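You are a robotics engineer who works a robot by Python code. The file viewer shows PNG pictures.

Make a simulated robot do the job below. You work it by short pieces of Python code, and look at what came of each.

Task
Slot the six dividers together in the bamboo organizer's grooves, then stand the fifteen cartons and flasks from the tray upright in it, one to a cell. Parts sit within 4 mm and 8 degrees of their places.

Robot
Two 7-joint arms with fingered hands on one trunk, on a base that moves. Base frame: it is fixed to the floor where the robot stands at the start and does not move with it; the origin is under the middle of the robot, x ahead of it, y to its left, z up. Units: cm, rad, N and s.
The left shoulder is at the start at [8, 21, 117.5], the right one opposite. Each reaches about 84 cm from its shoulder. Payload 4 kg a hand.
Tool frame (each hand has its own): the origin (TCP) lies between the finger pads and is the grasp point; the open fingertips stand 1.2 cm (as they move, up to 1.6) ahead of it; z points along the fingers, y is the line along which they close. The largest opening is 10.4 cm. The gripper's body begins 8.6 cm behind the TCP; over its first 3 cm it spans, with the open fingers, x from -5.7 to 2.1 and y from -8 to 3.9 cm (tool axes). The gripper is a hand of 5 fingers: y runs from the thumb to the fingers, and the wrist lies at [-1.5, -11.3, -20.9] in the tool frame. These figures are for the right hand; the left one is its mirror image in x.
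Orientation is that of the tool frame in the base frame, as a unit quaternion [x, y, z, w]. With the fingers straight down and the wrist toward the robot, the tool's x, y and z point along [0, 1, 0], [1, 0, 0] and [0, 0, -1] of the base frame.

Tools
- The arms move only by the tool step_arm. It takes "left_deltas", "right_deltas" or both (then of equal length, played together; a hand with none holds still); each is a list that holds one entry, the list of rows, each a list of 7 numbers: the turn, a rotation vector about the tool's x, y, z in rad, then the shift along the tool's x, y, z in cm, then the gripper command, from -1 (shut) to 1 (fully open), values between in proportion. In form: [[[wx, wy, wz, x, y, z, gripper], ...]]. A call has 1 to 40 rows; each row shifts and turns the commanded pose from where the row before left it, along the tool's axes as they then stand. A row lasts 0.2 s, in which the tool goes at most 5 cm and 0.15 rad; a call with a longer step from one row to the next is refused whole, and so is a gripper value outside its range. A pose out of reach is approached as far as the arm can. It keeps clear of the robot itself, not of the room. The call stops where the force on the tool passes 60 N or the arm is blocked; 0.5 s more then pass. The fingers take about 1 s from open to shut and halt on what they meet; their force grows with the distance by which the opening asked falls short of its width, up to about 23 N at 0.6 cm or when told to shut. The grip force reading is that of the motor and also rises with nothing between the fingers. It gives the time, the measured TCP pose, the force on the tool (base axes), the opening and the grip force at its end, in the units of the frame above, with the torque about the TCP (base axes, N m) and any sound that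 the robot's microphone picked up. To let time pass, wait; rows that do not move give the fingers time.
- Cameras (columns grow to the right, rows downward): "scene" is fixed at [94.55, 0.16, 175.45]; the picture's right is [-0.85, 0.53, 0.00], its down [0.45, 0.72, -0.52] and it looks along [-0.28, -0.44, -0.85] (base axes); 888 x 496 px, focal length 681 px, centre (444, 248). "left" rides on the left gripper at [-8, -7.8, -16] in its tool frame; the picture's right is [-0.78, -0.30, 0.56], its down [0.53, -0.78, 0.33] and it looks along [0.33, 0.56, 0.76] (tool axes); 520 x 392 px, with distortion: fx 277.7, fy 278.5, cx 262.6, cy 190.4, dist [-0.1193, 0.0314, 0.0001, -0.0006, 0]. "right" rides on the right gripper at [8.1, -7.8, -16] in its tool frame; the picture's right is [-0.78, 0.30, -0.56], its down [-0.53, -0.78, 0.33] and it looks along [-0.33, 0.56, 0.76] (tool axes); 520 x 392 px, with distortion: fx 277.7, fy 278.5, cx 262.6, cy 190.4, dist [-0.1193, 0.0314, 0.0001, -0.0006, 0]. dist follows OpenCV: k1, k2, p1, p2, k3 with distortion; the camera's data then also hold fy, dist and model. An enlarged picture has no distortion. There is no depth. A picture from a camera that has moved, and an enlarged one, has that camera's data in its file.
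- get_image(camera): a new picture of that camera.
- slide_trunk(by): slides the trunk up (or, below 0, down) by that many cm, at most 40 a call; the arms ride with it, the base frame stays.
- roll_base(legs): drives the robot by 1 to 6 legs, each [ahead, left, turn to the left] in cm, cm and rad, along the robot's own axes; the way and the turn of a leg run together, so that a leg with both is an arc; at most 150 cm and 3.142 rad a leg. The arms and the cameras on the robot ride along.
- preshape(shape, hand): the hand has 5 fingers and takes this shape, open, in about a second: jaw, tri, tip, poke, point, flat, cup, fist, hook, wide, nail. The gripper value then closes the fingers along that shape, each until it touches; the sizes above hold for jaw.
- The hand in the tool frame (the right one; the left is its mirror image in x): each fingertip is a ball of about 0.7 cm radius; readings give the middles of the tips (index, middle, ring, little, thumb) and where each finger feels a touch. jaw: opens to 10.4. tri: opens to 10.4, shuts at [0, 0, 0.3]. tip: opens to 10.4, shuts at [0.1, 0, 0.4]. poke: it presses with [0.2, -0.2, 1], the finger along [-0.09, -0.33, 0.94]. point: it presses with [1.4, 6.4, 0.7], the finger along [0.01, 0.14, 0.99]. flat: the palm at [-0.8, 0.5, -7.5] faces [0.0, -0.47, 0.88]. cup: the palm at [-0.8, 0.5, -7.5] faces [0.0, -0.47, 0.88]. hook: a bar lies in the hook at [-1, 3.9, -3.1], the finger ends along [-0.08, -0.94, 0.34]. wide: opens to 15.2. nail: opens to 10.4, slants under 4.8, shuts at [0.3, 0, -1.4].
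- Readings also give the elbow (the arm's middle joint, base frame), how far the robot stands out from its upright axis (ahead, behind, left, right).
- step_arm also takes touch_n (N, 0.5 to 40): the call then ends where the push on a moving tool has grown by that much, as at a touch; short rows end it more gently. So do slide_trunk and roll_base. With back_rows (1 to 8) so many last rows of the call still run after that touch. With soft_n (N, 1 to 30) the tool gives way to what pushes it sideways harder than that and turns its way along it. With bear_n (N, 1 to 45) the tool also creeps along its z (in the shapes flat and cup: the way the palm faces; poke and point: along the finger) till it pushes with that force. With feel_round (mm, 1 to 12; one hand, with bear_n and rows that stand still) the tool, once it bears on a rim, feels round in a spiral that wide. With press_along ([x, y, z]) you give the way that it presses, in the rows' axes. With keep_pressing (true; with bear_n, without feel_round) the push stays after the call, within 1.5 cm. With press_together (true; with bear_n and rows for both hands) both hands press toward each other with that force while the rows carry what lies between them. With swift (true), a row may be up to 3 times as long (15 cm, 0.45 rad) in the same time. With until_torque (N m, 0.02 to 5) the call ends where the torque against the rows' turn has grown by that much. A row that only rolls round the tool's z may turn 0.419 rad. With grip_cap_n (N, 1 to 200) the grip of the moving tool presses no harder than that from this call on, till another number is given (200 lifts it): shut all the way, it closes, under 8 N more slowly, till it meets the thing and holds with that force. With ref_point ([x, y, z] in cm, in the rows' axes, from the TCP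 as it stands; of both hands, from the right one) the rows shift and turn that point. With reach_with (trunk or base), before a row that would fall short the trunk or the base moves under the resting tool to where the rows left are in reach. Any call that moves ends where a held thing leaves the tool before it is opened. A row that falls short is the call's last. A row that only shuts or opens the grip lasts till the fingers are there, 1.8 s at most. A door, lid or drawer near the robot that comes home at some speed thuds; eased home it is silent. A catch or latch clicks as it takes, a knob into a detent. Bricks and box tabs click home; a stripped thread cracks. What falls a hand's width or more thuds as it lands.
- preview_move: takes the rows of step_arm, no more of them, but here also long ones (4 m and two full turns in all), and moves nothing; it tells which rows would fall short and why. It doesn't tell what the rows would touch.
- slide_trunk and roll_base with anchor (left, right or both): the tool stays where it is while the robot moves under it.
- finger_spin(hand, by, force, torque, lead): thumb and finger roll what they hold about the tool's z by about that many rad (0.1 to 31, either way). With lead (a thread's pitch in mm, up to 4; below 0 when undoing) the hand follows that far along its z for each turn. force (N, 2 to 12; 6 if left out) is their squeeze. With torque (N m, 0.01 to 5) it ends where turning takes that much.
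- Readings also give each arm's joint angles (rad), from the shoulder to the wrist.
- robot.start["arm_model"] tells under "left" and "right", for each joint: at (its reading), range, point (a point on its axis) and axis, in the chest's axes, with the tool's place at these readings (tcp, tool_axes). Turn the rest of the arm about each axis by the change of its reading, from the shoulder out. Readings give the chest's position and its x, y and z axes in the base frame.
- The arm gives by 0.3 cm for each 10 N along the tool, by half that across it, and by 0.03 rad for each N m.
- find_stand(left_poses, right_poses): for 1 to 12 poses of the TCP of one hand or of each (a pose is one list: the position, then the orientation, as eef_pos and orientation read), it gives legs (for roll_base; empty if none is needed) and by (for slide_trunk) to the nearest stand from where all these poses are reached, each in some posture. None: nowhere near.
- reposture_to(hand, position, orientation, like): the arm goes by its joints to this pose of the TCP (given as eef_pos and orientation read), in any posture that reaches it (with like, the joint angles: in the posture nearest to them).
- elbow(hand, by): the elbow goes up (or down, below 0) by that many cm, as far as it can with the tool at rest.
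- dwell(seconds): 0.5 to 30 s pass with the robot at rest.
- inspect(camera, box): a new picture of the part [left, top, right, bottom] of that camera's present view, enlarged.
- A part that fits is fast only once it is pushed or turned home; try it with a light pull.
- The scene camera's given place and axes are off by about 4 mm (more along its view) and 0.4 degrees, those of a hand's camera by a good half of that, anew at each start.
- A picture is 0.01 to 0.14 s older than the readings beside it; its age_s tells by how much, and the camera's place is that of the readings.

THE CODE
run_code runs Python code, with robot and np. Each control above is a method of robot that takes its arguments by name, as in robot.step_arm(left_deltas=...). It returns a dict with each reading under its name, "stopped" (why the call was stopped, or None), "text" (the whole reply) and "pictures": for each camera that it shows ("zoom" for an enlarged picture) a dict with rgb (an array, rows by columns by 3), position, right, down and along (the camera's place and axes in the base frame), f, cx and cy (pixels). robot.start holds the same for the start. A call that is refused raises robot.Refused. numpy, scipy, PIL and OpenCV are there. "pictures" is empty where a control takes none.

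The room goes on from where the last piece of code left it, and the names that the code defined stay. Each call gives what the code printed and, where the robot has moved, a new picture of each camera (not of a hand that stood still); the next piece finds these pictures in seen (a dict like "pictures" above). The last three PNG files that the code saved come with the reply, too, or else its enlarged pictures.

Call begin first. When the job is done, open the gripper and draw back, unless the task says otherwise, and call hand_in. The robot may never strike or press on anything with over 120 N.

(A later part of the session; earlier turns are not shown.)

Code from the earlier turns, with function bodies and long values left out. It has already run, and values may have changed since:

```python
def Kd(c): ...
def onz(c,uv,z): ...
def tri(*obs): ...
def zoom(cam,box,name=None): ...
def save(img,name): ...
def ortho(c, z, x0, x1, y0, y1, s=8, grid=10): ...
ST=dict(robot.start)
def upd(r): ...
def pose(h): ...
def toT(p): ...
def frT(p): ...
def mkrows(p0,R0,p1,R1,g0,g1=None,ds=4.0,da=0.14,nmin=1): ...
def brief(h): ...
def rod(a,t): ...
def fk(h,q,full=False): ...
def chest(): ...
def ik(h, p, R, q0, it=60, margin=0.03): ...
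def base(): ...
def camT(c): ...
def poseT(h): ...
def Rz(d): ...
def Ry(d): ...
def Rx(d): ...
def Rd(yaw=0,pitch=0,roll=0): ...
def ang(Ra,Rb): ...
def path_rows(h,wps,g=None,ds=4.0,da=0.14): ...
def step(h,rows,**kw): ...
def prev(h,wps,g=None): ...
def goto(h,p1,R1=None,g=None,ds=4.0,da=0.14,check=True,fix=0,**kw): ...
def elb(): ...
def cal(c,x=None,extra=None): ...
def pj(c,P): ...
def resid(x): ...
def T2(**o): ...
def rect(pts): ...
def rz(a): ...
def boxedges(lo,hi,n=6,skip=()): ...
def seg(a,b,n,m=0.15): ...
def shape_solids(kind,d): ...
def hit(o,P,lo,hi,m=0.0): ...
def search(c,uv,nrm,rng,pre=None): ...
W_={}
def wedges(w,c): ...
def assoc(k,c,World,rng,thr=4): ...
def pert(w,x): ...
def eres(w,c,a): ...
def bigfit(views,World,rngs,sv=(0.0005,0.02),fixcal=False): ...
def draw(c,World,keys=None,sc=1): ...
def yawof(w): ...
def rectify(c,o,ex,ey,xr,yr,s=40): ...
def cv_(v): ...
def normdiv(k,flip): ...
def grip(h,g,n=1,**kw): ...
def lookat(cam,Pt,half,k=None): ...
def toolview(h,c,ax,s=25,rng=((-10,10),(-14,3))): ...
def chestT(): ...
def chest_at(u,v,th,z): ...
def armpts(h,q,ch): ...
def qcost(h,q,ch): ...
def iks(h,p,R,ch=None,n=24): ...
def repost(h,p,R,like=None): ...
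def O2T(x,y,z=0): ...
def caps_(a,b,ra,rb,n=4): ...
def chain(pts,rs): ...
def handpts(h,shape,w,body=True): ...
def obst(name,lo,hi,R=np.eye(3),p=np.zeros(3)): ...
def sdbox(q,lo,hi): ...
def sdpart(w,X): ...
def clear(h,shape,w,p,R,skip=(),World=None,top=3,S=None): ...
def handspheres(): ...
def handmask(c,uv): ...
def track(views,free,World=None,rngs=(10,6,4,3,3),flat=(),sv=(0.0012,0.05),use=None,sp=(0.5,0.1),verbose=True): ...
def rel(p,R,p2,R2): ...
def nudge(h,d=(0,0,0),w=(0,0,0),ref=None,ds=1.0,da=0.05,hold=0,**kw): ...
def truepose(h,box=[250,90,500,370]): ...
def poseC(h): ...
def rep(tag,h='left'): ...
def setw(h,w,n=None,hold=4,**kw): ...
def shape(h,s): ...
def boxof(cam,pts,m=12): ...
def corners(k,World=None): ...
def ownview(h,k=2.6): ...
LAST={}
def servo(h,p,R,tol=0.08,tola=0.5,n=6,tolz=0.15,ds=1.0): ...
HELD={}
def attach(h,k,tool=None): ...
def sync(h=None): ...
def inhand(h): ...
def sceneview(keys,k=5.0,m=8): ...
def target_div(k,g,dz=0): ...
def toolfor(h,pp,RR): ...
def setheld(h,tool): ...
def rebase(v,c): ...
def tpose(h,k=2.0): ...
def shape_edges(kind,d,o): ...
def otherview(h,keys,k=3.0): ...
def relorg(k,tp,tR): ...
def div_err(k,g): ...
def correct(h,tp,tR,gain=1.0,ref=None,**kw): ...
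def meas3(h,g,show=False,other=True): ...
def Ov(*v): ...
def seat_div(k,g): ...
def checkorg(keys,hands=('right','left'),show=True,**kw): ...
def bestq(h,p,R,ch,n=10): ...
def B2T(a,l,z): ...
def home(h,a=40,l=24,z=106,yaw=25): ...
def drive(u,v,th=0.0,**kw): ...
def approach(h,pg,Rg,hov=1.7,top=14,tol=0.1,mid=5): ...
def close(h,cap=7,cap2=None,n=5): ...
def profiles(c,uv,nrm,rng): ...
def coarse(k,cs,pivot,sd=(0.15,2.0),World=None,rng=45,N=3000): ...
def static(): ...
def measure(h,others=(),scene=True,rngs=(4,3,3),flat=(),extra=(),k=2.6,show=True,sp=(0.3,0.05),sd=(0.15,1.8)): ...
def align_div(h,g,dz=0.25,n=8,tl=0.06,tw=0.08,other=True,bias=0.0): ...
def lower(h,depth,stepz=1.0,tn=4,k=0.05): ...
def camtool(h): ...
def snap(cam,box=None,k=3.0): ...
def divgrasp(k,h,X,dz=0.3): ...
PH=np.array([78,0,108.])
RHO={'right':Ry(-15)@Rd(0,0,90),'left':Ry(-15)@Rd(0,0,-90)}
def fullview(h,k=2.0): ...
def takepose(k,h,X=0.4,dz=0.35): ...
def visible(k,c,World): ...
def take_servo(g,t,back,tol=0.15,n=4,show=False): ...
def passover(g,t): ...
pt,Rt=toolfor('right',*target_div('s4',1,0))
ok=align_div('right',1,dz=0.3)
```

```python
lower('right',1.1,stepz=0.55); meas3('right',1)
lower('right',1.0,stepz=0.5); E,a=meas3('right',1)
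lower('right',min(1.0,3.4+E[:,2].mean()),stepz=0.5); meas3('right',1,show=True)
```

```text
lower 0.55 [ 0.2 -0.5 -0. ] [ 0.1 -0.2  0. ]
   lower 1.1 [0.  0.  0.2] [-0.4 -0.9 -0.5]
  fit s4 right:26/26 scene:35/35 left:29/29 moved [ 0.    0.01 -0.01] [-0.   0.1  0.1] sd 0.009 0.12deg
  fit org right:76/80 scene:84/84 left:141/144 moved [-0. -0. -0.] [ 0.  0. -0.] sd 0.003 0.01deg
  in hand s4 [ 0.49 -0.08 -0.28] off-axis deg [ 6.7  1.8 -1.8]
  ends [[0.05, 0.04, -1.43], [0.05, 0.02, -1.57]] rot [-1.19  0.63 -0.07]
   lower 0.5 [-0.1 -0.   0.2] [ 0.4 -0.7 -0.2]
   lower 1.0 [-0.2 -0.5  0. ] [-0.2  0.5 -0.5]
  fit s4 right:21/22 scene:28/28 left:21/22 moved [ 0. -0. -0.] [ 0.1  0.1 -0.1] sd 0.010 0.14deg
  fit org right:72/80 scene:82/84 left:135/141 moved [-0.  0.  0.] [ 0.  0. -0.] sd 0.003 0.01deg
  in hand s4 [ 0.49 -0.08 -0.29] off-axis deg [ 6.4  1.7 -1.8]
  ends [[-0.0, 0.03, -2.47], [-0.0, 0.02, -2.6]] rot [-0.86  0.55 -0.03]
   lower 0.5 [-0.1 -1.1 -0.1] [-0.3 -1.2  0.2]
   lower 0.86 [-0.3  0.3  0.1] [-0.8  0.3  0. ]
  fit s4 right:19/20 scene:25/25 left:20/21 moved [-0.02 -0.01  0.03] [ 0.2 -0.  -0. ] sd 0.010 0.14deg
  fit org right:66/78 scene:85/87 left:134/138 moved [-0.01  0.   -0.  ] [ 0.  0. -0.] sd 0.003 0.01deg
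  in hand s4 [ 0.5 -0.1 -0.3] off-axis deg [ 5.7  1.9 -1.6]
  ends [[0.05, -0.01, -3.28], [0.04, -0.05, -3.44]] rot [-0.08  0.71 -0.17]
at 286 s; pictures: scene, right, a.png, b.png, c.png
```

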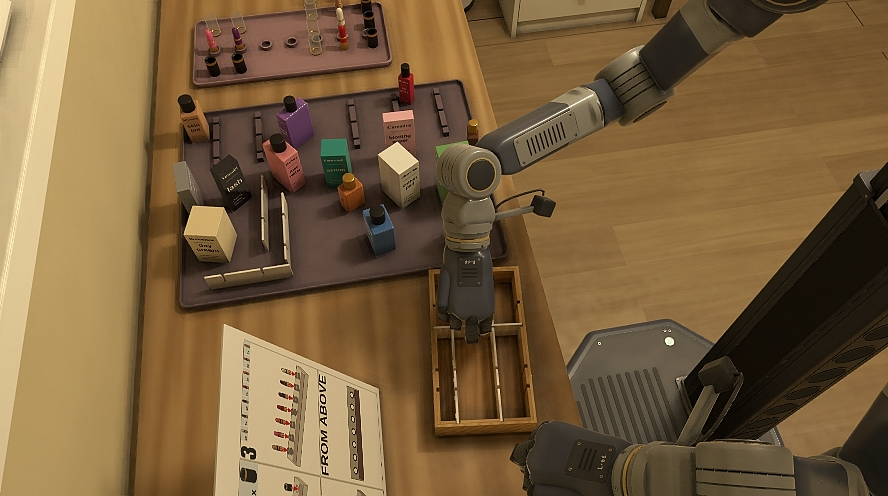

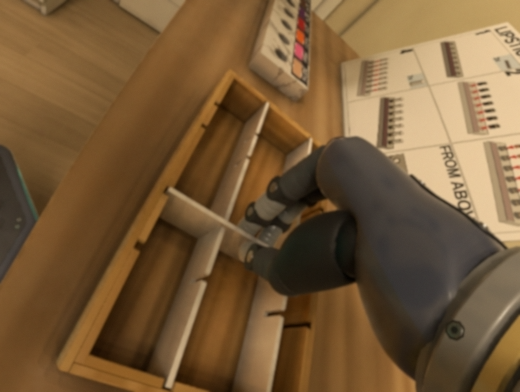

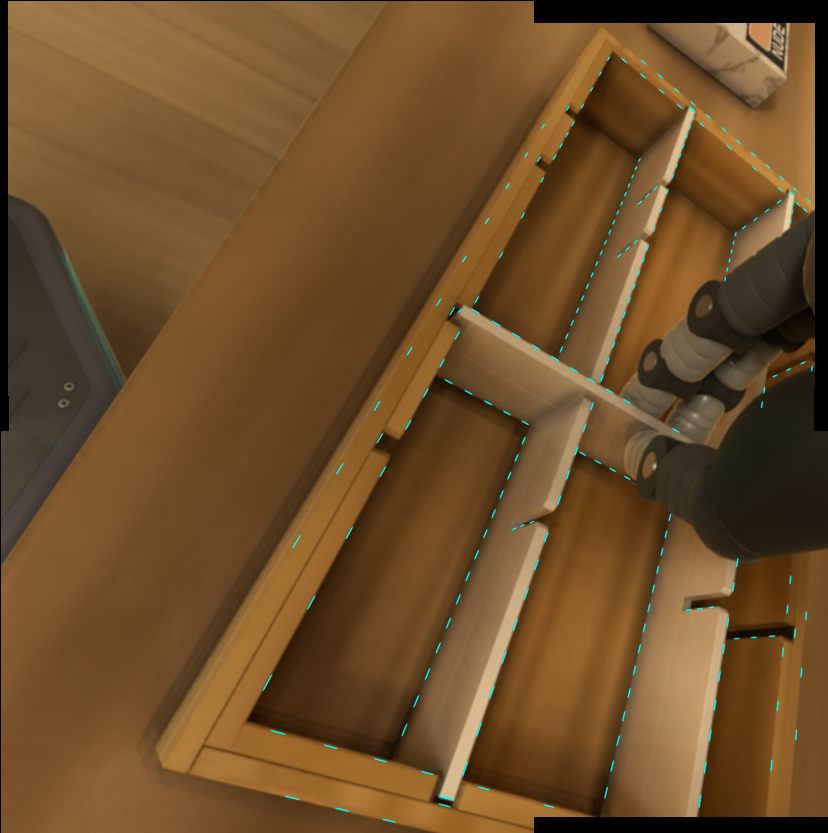

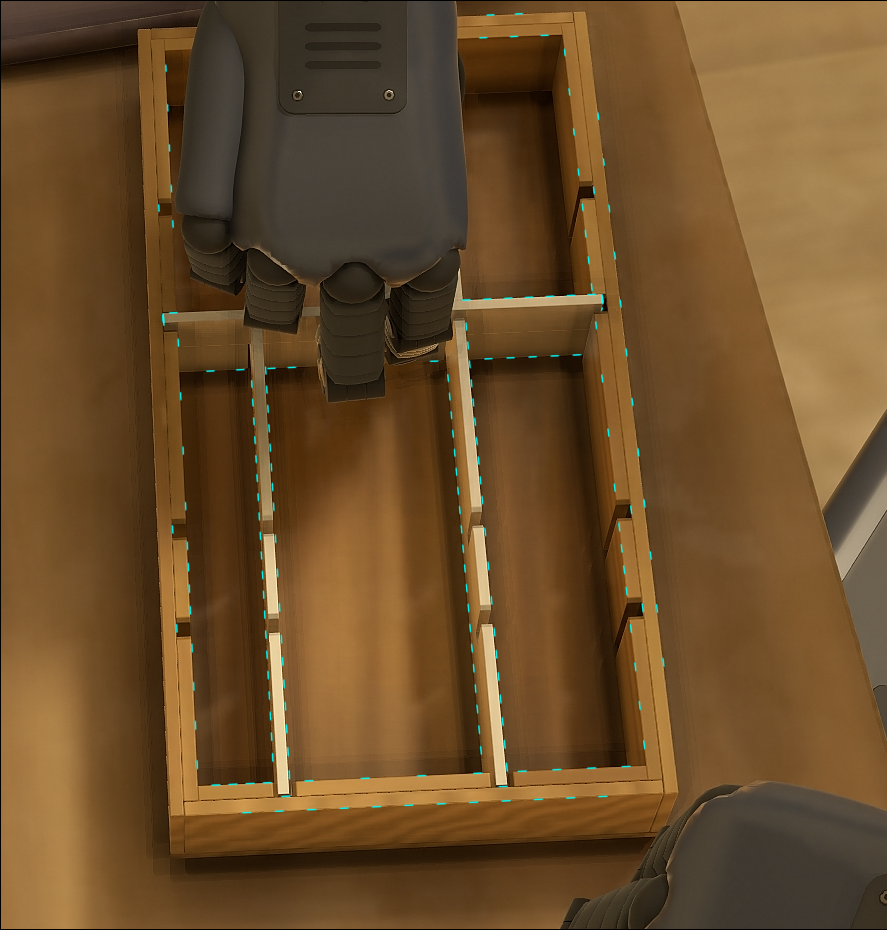

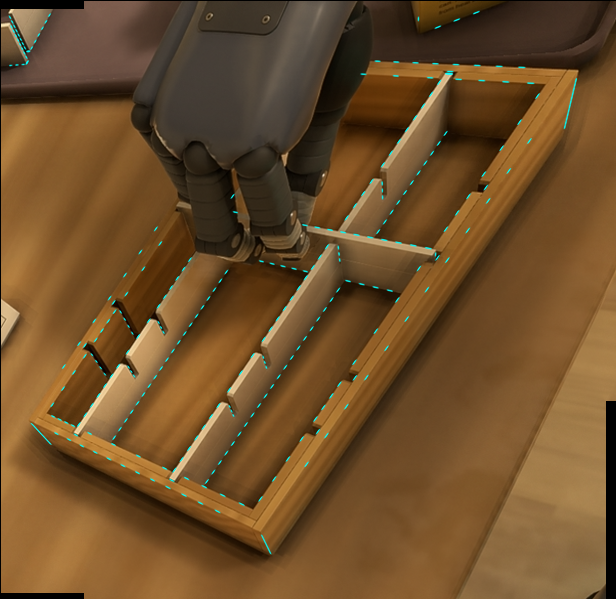

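```python
def release_div(h,g):
    k=HELD[h][0]; setw(h,1.0,n=2,hold=5); HELD.pop(h); nudge(h,(0,0,2.5),ds=0.5); nudge(h,(0,0,13),ds=2.5); seat_div(k,g)
    placed=[x for x in W_ if W_[x]['kind']=='div' and np.linalg.norm((W_[x]['p']-W_['org']['p'])[:2])<12]
    checkorg(placed); div_err(k,g)
release_div('right',1)
for X in [-1.2,-0.7,0,0.8]: print(X,clear('right','tri',1.5,*divgrasp('s1','right',X),skip=['s1'],top=3))
pg,Rg=divgrasp('s1','right',-0.4); pg3,Rg3=divgrasp('s3','right',-1.3)
for u,v,th,z in [(34,-21,45,129.5),(34,-21,45,118),(34,-25,60,118),(34,-15,30,118),(34,-25,60,124)]:
    ch=chest_at(u,v,th,z); o=[bestq('right',p,R,ch,8) for p,R in [(pg,Rg),(pg+[0,0,14],Rg),(pg3,Rg3)]]
    print(u,v,th,z,[(round(m,2),q,np.round(e)) for m,q,e in o])
```

```text
setw right w=1.13 f=0.1 [[0.95, 1.15, 0.38], [-0.81, 1.12, 0.42], [-2.56, -0.74, -5.64], [-3.58, -0.9, -6.18], [0.03, -1.23, 0.22]]
  fit org scene:87/89 right:107/110 left:171/180 moved [ 0.01  0.   -0.  ] [0. 0. 0.] sd 0.003 0.02deg
  fit s4 scene:40/40 right:38/38 left:34/34 moved [0.05 0.   0.02] [-0.1  0.1 -0. ] sd 0.009 0.10deg
  fit l1 scene:57/57 right:81/83 left:80/80 moved [ 0.02 -0.05 -0.  ] [-0.   0.1 -0. ] sd 0.010 0.07deg
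  fit l2 scene:62/62 right:81/83 left:80/80 moved [0.01 0.02 0.01] [ 0. -0.  0.] sd 0.009 0.06deg
  ends [[0.04, 0.0, -3.58], [0.04, -0.0, -3.59]] rot [-0.11  0.05 -0.01]
-1.2 [(2.35, 'table'), (2.57, 's3'), (3.15, 'cream')]
-0.7 [(2.35, 'table'), (2.78, 's3'), (3.05, 'cream')]
0 [(2.35, 'table'), (2.79, 'cream'), (3.16, 's3')]
0.8 [(2.03, 'cream'), (2.35, 'table'), (3.68, 's3')]
34 -21 45 129.5 [(np.float64(0.1), array([ 0.843,  1.087, -0.711,  0.136,  1.357, -1.252, -1.777]), array([ 80., -33., 114.])), (np.float64(0.64), array([ 1.122,  1.255, -1.263,  0.676,  1.77 , -1.343, -1.364]), array([ 80., -41., 120.])), (np.float64(1.07), array([ 0.125,  0.576,  1.12 ,  1.256, -0.262, -0.938, -0.427]), array([ 65., -19., 104.]))]
34 -21 45 118 [(np.float64(0.6), array([ 1.119,  1.325, -1.601,  0.631,  2.106, -1.214, -1.451]), array([ 81., -42., 111.])), (np.float64(0.61), array([ 1.173,  1.551, -1.492,  0.761,  2.109, -1.387, -1.247]), array([ 81., -43., 117.])), (np.float64(0.34), array([ 1.53 ,  1.485, -1.968,  1.5  ,  0.86 , -0.806,  1.183]), array([ 75., -52., 116.]))]
34 -25 60 118 [(np.float64(0.5), array([ 1.35 ,  1.027, -0.75 ,  0.761,  1.258, -1.508, -1.386]), array([ 79., -37., 101.])), (np.float64(0.36), array([ 1.505,  1.445, -1.272,  0.881, -1.263,  1.468,  1.965]), array([ 82., -43., 114.])), (np.float64(0.92), array([ 0.261,  1.133,  1.63 ,  1.569, -0.635, -1.082, -0.92 ]), array([ 74.,  -8., 106.]))]
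34 -15 30 118 [(np.float64(0.25), array([ 0.595,  1.203, -0.301,  0.287,  0.93 , -1.492, -1.616]), array([ 78., -32., 106.])), (np.float64(0.45), array([ 0.779,  1.504, -1.25 ,  0.482,  1.887, -1.523, -1.358]), array([ 80., -39., 116.])), (np.float64(0.7), array([ 1.165,  0.805, -1.025,  1.361,  0.422, -1.204,  0.434]), array([ 67., -43.,  97.]))]
34 -25 60 124 [(np.float64(0.57), array([ 1.302,  0.976, -0.727,  0.614,  1.234, -1.409, -1.52 ]), array([ 79., -36., 106.])), (np.float64(0.44), array([ 1.43 ,  1.194, -0.932,  0.863,  1.478, -1.552, -1.233]), array([ 81., -40., 112.])), (np.float64(0.87), array([ 0.384,  0.564,  1.078,  1.46 , -0.237, -1.138, -0.438]), array([ 67., -18.,  98.]))]
at 291 s; pictures: scene, right, a.png, b.png, c.png
```

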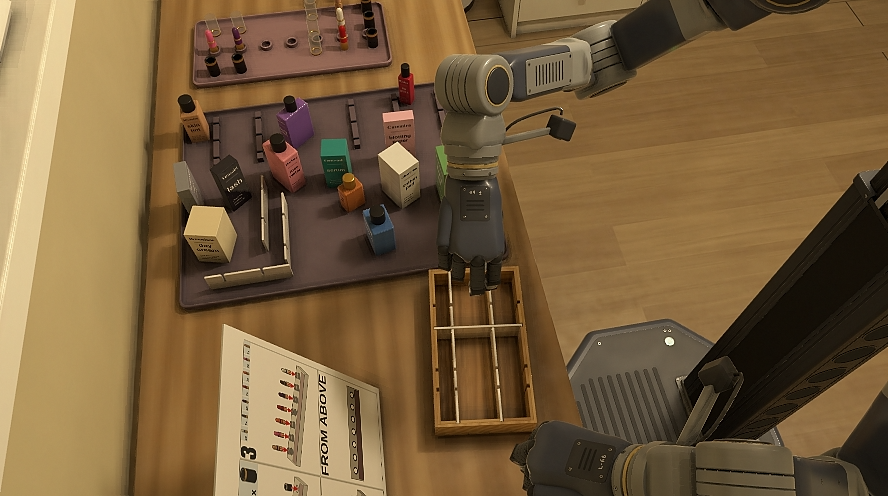

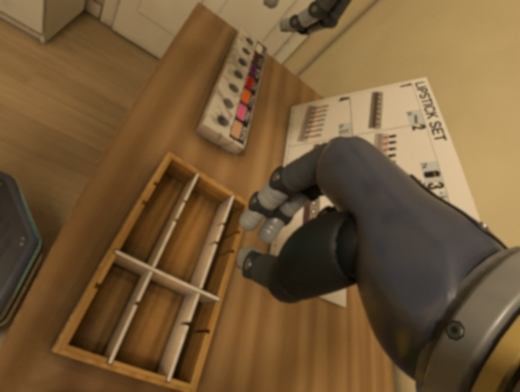

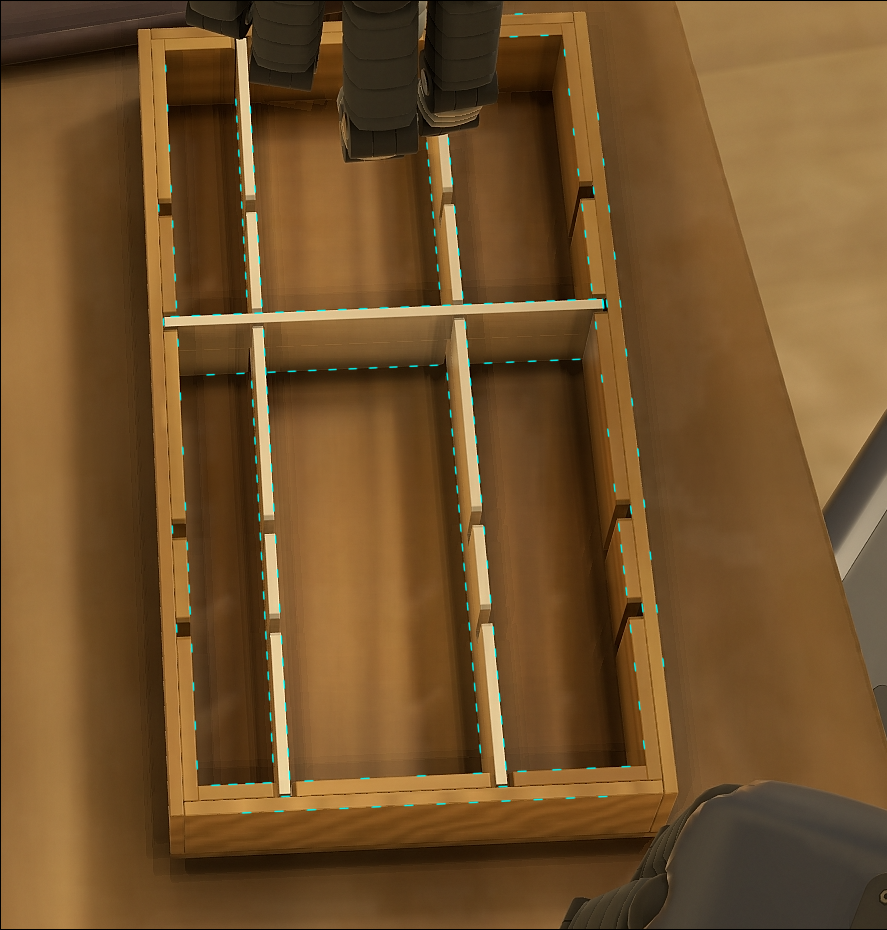

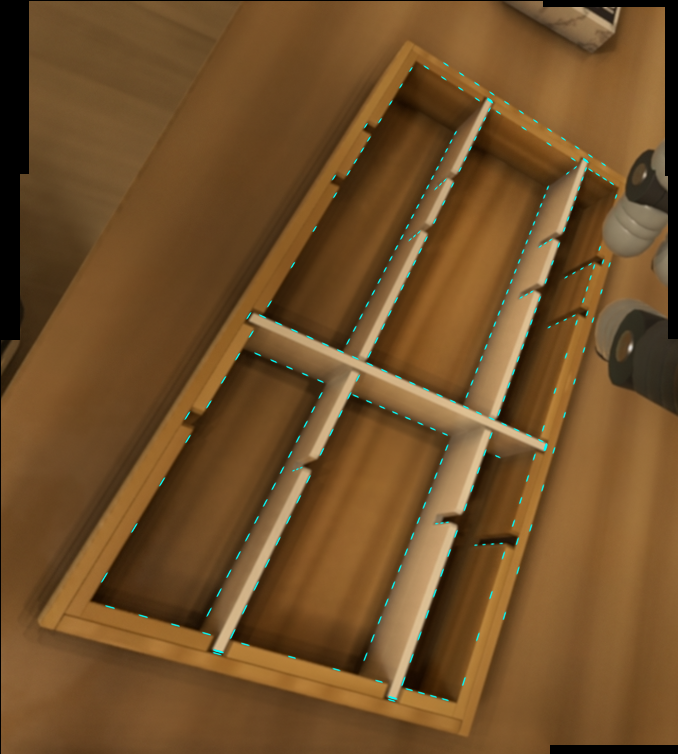

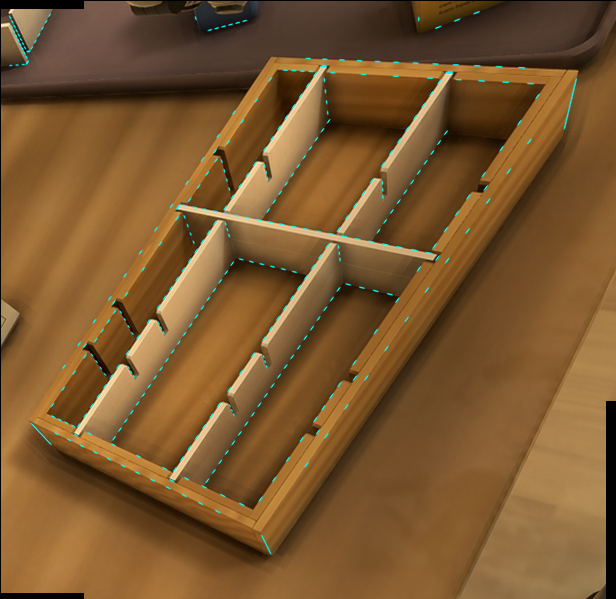

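```python
def trunk(z):
    by=z-ST['chest position'][2]
    if abs(by)>0.6: r=upd(robot.slide_trunk(by=float(by))); print('trunk',r['stopped'],ST['chest position'][2])
home('left',a=42,l=24,z=110); home('right',a=44,l=22,z=111,yaw=40)
drive(34,-22,50); trunk(122.5); print(elb(),ST['right_joint angles'])
setw('right',1.6)
print(prev('right',[(np.array([95,-19,102.]),Rg),(pg+[0,0,14],Rg),(pg,Rg)]))
```

```text
left at [ 71.4   23.82 110.04] err [ 0.13 -0.18  0.04] 0.52deg F=[-0.7 -0.2 -0.7] w=1.99
right at [ 73.32 -21.73 110.78] err [-0.02  0.26 -0.22] 0.22deg F=[-0.8  0.  -0.5] w=1.13
drive None [ 34.8 -22.4] 49.4
trunk None 122.55
{'left': array([19., 14., 98.]), 'right': array([ 77., -33., 101.])} [0.963, 0.838, -0.792, 2.0, 1.103, -1.791, -0.187]
setw right w=1.51 f=0.1 [[0.92, 1.52, 0.42], [-0.84, 1.48, 0.43], [-2.56, -0.74, -5.64], [-3.58, -0.9, -6.18], [0.02, -1.61, 0.27]]
every row is in reach
at 301 s; pictures: scene, right, left
```

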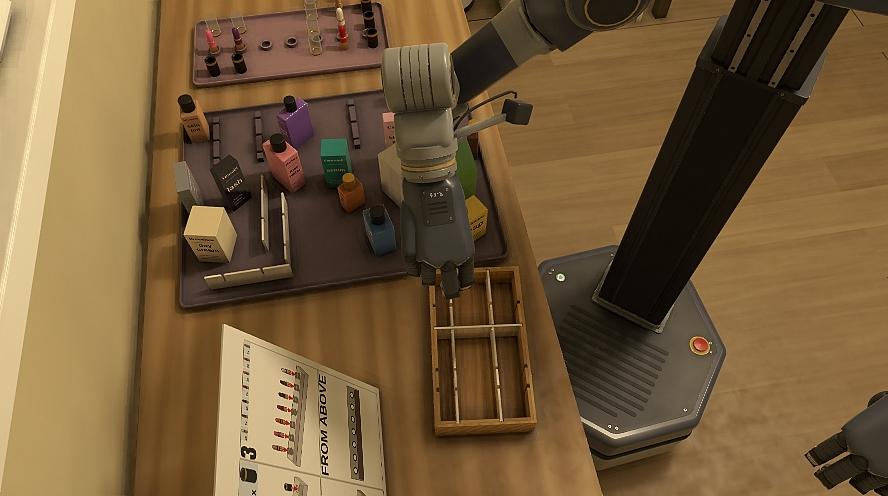

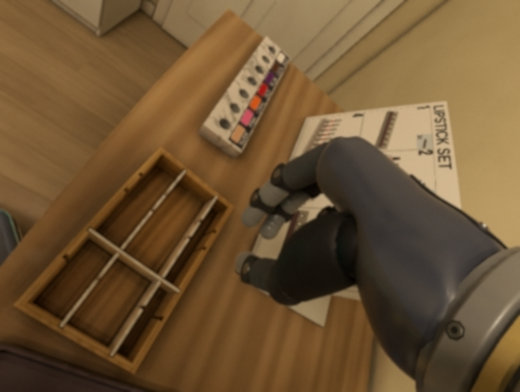

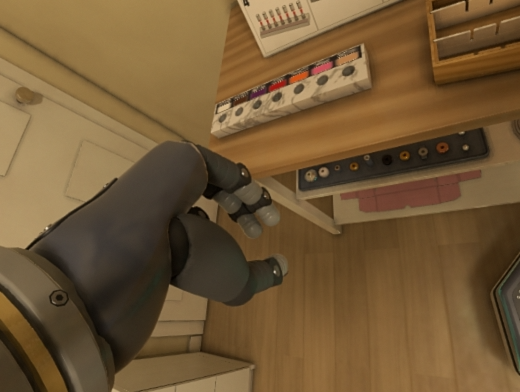

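```python
def armclear(h,q=None,ch=None):
    a=armpts(h,q if q is not None else ST[h+'_joint angles'],ch or chestT()); S=chain([a[1],a[3],a[5]],[6.5,6.2,5.3])
    return clear(h,None,0,np.zeros(3),np.eye(3),S=S,top=1,skip=[v[0] for v in HELD.values()])[0]
def raise_elbow(h,z=108):
    by=z-ST[h+'_elbow'][2]
    if by>1.5: r=upd(robot.elbow(hand=h,by=float(by))); print('elbow',r['stopped'],elb()[h],armclear(h))
print(armclear('right')); raise_elbow('right',110)
goto('right',[95,-19,102.],Rg,ds=3); print(elb(),armclear('right'))
goto('right',pg+[0,0,12],Rg,ds=3); print(elb(),armclear('right'),ST['right_joint angles'])
approach('right',pg,Rg,top=0); print(armclear('right'))
save(draw(LAST['right'],W_),'a.png')
```

```text
(4.76, 'green')
elbow None [ 80. -41. 109.] (12.5, 'pink')
right at [ 95.17 -18.87 101.99] err [ 0.17  0.13 -0.01] 0.33deg F=[-0.5  0.1  0.1] w=1.51
{'left': array([19., 14., 98.]), 'right': array([ 76., -48., 110.])} (7.9, 'shelf')
right at [107.   -19.54  95.78] err [ 0.12 -0.21 -0.09] 0.44deg F=[-0.7  0.1  0.5] w=1.51
{'left': array([19., 14., 98.]), 'right': array([ 81., -42., 112.])} (11.45, 'wall') [1.239, 1.237, -1.04, 0.826, 1.576, -1.494, -1.239]
servo right 1 err [-0.01 -0.03 -0.07] [ 0.13 -0.19 -0.42]
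at grasp [-0.065 -0.159  0.019] [ 0.13 -0.16 -0.35] [-0.15, 0.04, 0.07] [[0.92, 1.52, 0.42], [-0.84, 1.48, 0.43], [-2.56, -0.74, -5.64], [-3.58, -0.9, -6.18], [0.02, -1.61, 0.27]] {'left': array([19., 14., 98.]), 'right': array([ 79., -40., 107.])}
(8.95, 'rose')
at 311 s; pictures: scene, right, a.png
```

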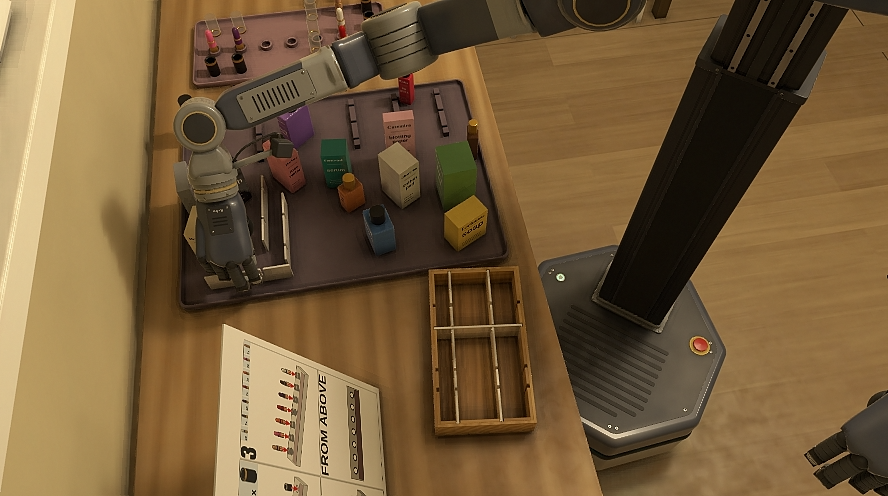

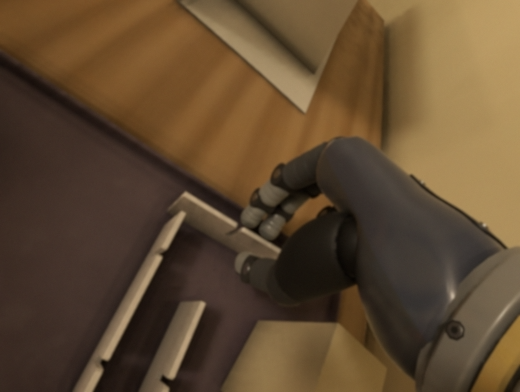

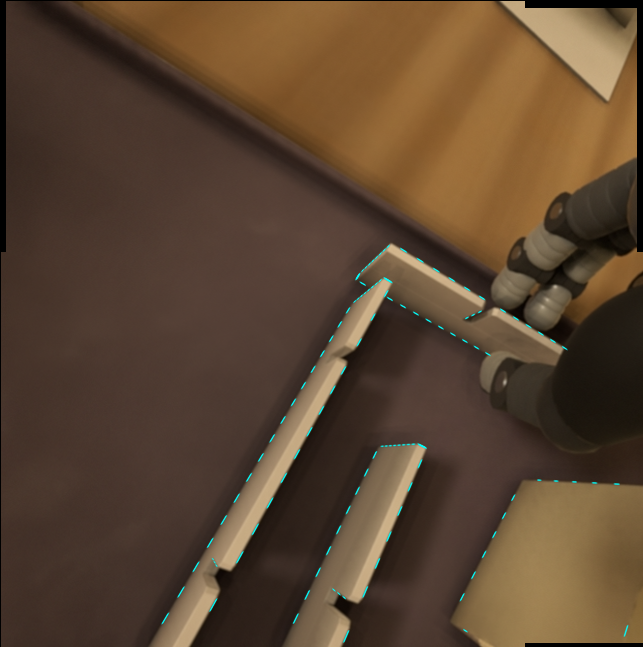

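```python
nudge('right',(0.1,0.15,0),ds=0.1); print(rel(pg,Rg,*tpose('right')))
close('right',6,9)
attach('right','s1',tpose('right'))
nudge('right',(0,0.3,1.5),ds=0.3); nudge('right',(0,0.7,3.5),ds=0.6,hold=2)
cs=measure('right',others=['s2','s3'],flat=['s2','s3'],sd=(0.15,2.5))
```

```text
(array([-0.013,  0.005,  0.078]), array([ 0.07, -0.16, -0.37]))
closed right w=0.01 f=9.0 touch [[0.81, 0.07, 0.41], [-1.02, 0.05, 0.33], None, None, [0.02, -0.21, 0.32]] F [0.0, 0.29, 0.17]
  fit s1 right:19/32 scene:48/48 moved [-0.   -0.   -0.02] [ 0.  -0.1  0.1] sd 0.010 0.12deg
  fit s2 right:40/40 scene:54/54 moved [ 0.08 -0.41  0.  ] [-0.  -0.  -0.7] sd 0.007 0.03deg
  fit s3 right:28/28 scene:67/67 moved [-0.    0.01 -0.  ] [ 0.  -0.  -0.1] sd 0.006 0.03deg
  in hand s1 [-0.44 -0.3   3.41] off-axis deg [ 5.3  1.1 -2.2]
at 318 s; pictures: scene, right, a.png, b.png
```

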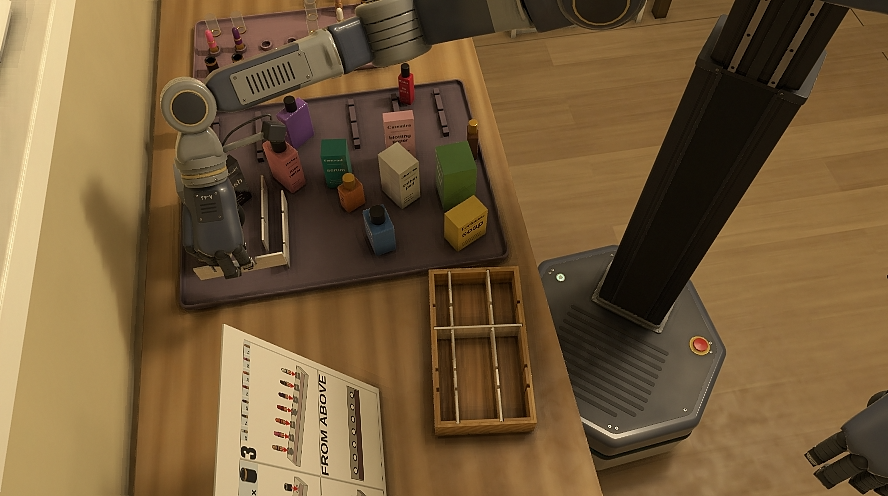

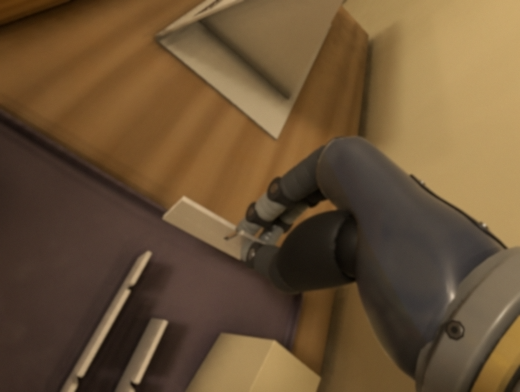

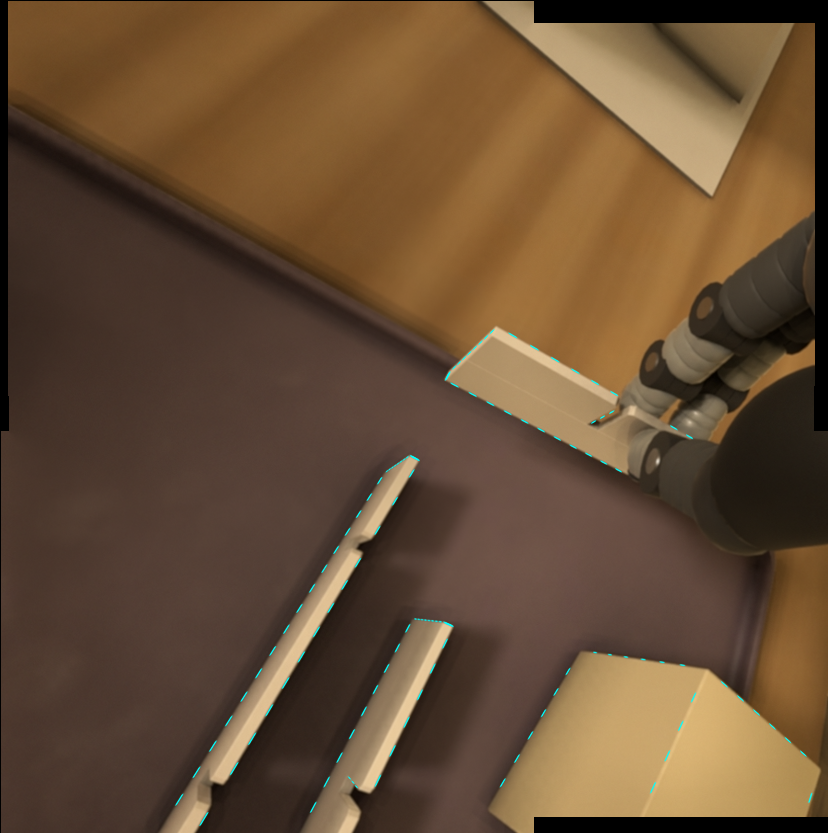

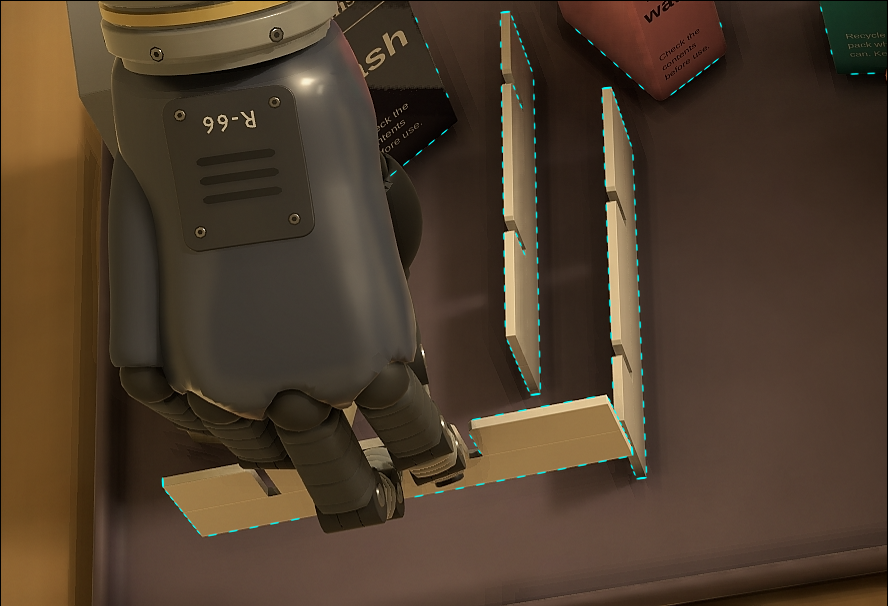

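```python
nudge('right',(-3,0,12),ds=2); goto('right',B2T(44,-24,104),Rd(np.degrees(base()[1])+40),ds=2.5,da=0.08); print(elb(),armclear('right'))
trunk(129.5); drive(30,0,0); print(elb())
def present(g,t,Xg):
    s=1 if g=='left' else -1
    setw(t,1.8)
    goto(t,PH+[0,-s*14,0],RHO[t],ds=3,da=0.12)
    goto(g,PH+[0,s*2,-Xg*0.7],RHO[g],ds=2.5,da=0.08); print(elb(),ST['left_joint angles'],ST['right_joint angles'])
    sync(); cs=measure(g,extra=[fullview(t)],sd=(0.2,2.5),k=2.0)
def takepose(k,h,X=0.5,dz=0.45):
    w=W_[k]; sx=1 if h=='left' else -1
    x=sx*w['R'][:,0]; z=w['R'][:,2]; R=np.c_[x,np.cross(z,x),z]@Rx(-4)
    return w['p']+w['R']@[X,0,dz],R
present('right','left',-0.4)
pt,Rt=takepose('s1','left'); print(pt,ang(Rt,poseT('left')[1]))
```

```text
right at [ 81.49  -4.53 103.76] err [-0.16  0.06 -0.24] 0.53deg F=[-0.3 -0.6  0.5] w=0.01
{'left': array([19., 14., 98.]), 'right': array([ 80., -42., 109.])} (12.4, 'pink')
trunk None 129.54
drive None [29.1  0.6] 2.1
{'left': array([ 46.,  36., 105.]), 'right': array([ 46., -46., 117.])}
setw left w=1.90 f=0.0 [[-0.83, 1.54, 0.42], [0.85, 1.74, 0.39], [2.55, -0.84, -5.49], [3.72, -0.81, -6.08], [-0.01, -1.74, 0.32]]
left at [ 78.11  14.1  107.9 ] err [ 0.11  0.1  -0.1 ] 0.59deg F=[ 0.   0.4 -0.8] w=1.90
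right at [ 78.06  -2.42 108.4 ] err [ 0.06 -0.42  0.12] 0.12deg F=[ 0.2 -0.2 -0.6] w=0.01
{'left': array([ 39.,  25., 100.]), 'right': array([ 38., -24., 100.])} [0.686, 0.195, -0.382, 1.452, 1.785, -1.272, -0.187] [1.222, 0.129, -1.182, 1.6, 1.827, -0.935, -0.229]
  fit s1 right:30/32 scene:58/60 left:54/55 moved [0.01 0.02 0.04] [-0.  0. -0.] sd 0.013 0.08deg
  in hand s1 [-0.44 -0.15  3.67] off-axis deg [ 2.4  0.1 -0.5]
[ 78.089   0.809 107.312] 6.409171087861939
at 337 s; pictures: scene, right, left, a.png, b.png, c.png
```

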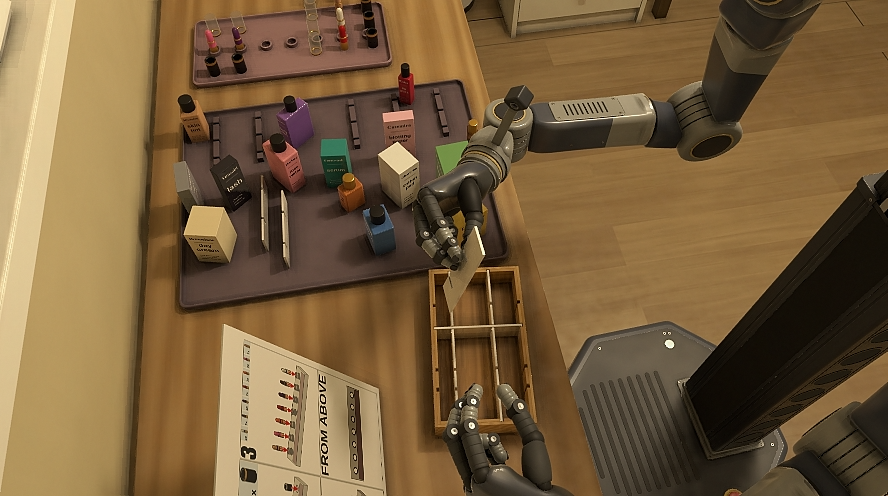

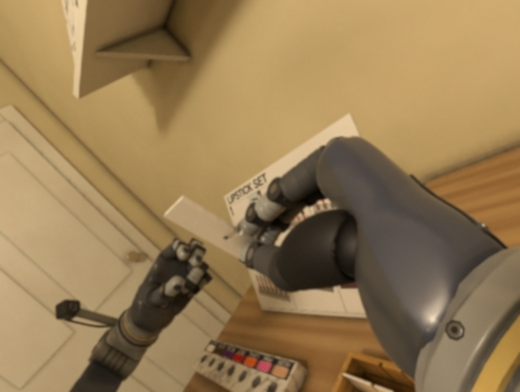

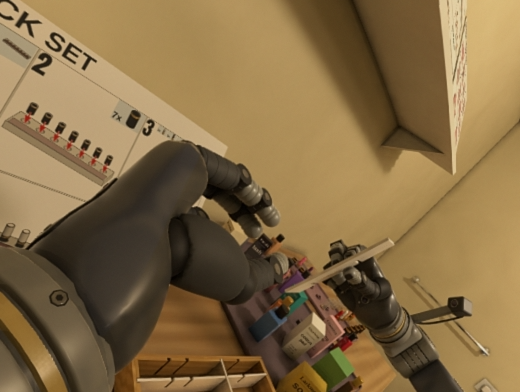

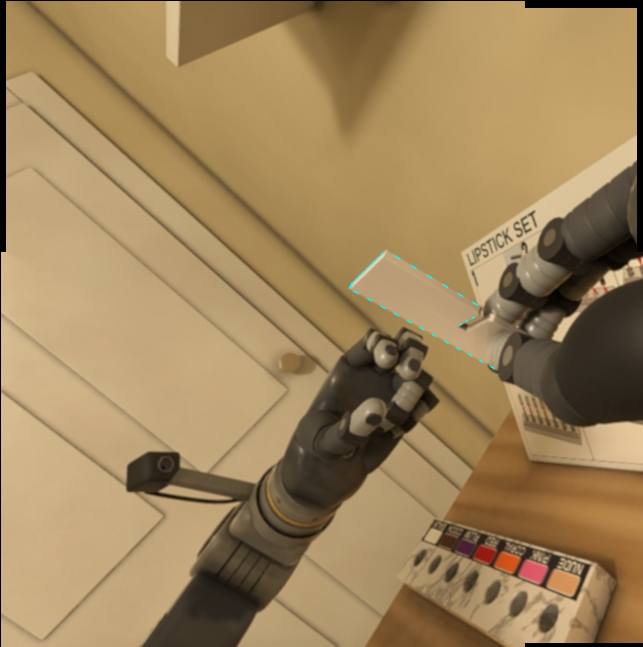

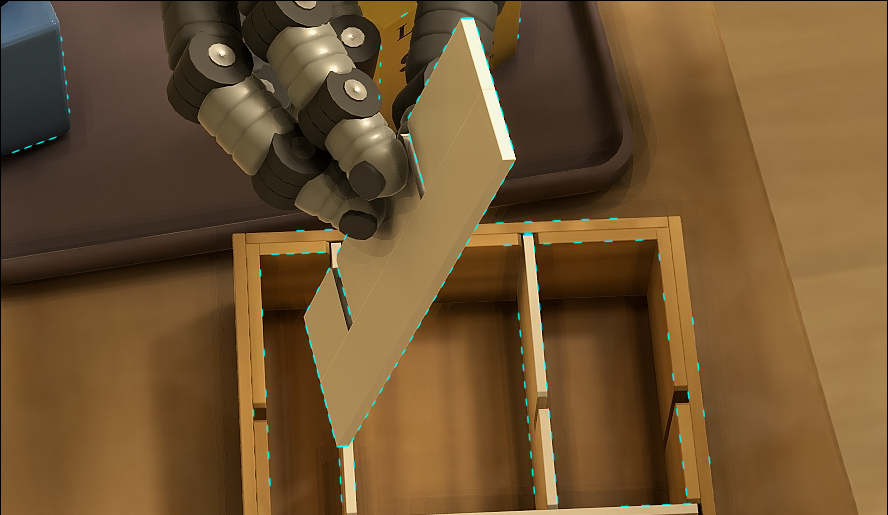

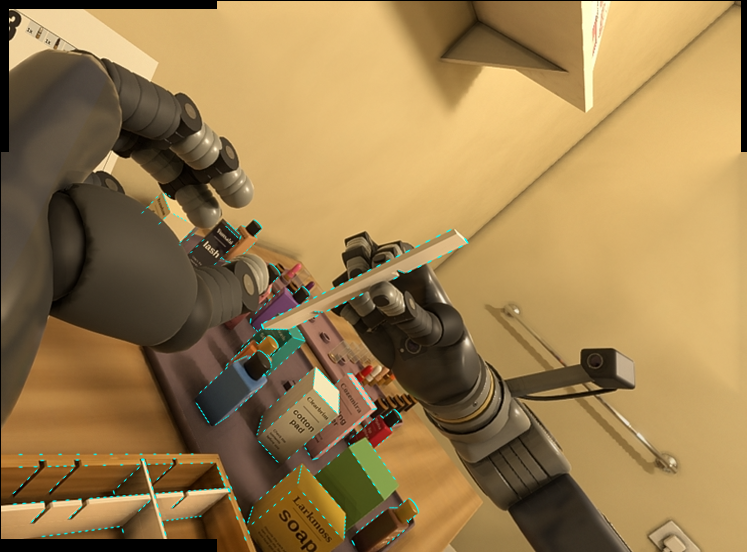

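```python
goto('left',pt-3*Rt[:,2],Rt,ds=2)
take_servo('right','left',2.0,tol=0.25)
dl=take_servo('right','left',0.0,tol=0.1)
assert abs(dl[1])<0.25 and abs(dl[2])<0.3
cs=passover('right','left')
```

```text
left at [ 77.84   3.47 107.17] err [ 0.09 -0.32 -0.06] 0.58deg F=[ 0.1  0.1 -0.1] w=1.90
  fit s1 right:31/32 scene:43/44 left:26/31 moved [-0.02 -0.01  0.01] [0.  0.  0.3] sd 0.015 0.10deg
  in hand s1 [-0.4  -0.19  3.65] off-axis deg [ 3.7  1.3 -1.5]
  taker err (tool axes) [-0.06  0.04 -0.73] 2.2
  fit s1 right:30/33 scene:39/42 left:26/31 moved [-0.02 -0.01  0.03] [-0.1 -0.   0.4] sd 0.016 0.10deg
  in hand s1 [-0.4  -0.19  3.66] off-axis deg [ 3.6  1.3 -1.5]
  taker err (tool axes) [-0.01  0.01 -0.17] 0.4
  fit s1 right:30/33 scene:39/42 left:25/31 moved [-0.03 -0.03  0.02] [-0.5  0.2  0.3] sd 0.016 0.10deg
  in hand s1 [-0.4  -0.19  3.66] off-axis deg [ 3.6  1.3 -1.5]
  taker err (tool axes) [-0.01  0.01 -2.17] 0.4
  fit s1 right:31/32 scene:35/35 left:23/29 moved [-0.03 -0.03  0.02] [-0.4  0.2  0.2] sd 0.016 0.11deg
  in hand s1 [-0.4  -0.17  3.67] off-axis deg [ 3.7  1.4 -1.8]
  taker err (tool axes) [0.03 0.03 0.07] 0.5
closed left w=0.02 f=9.4 touch [[-0.89, 0.31, 0.3], [0.93, 0.23, 0.43], None, None, [-0.02, -0.15, 0.41]] F [-0.71, 0.46, 0.06]
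setw right w=1.74 f=0.0 [[0.87, 1.68, 0.51], [-0.73, 1.71, 0.42], [-2.52, -0.68, -5.52], [-3.68, -0.86, -6.19], [0.0, -1.8, 0.28]]
0.02 [[-0.75, 0.11, 0.31], [0.79, 0.11, 0.39], None, None, [0.0, -0.1, 0.43]]
  fit s1 left:33/33 scene:42/44 right:47/57 moved [0.   0.02 0.02] [ 0.1 -0.1  0.3] sd 0.012 0.11deg
  in hand s1 [-0.42  0.21 -0.5 ] off-axis deg [ 5.1  0.1 -2.8]
at 350 s; pictures: scene, right, left, a.png, b.png, c.png
```

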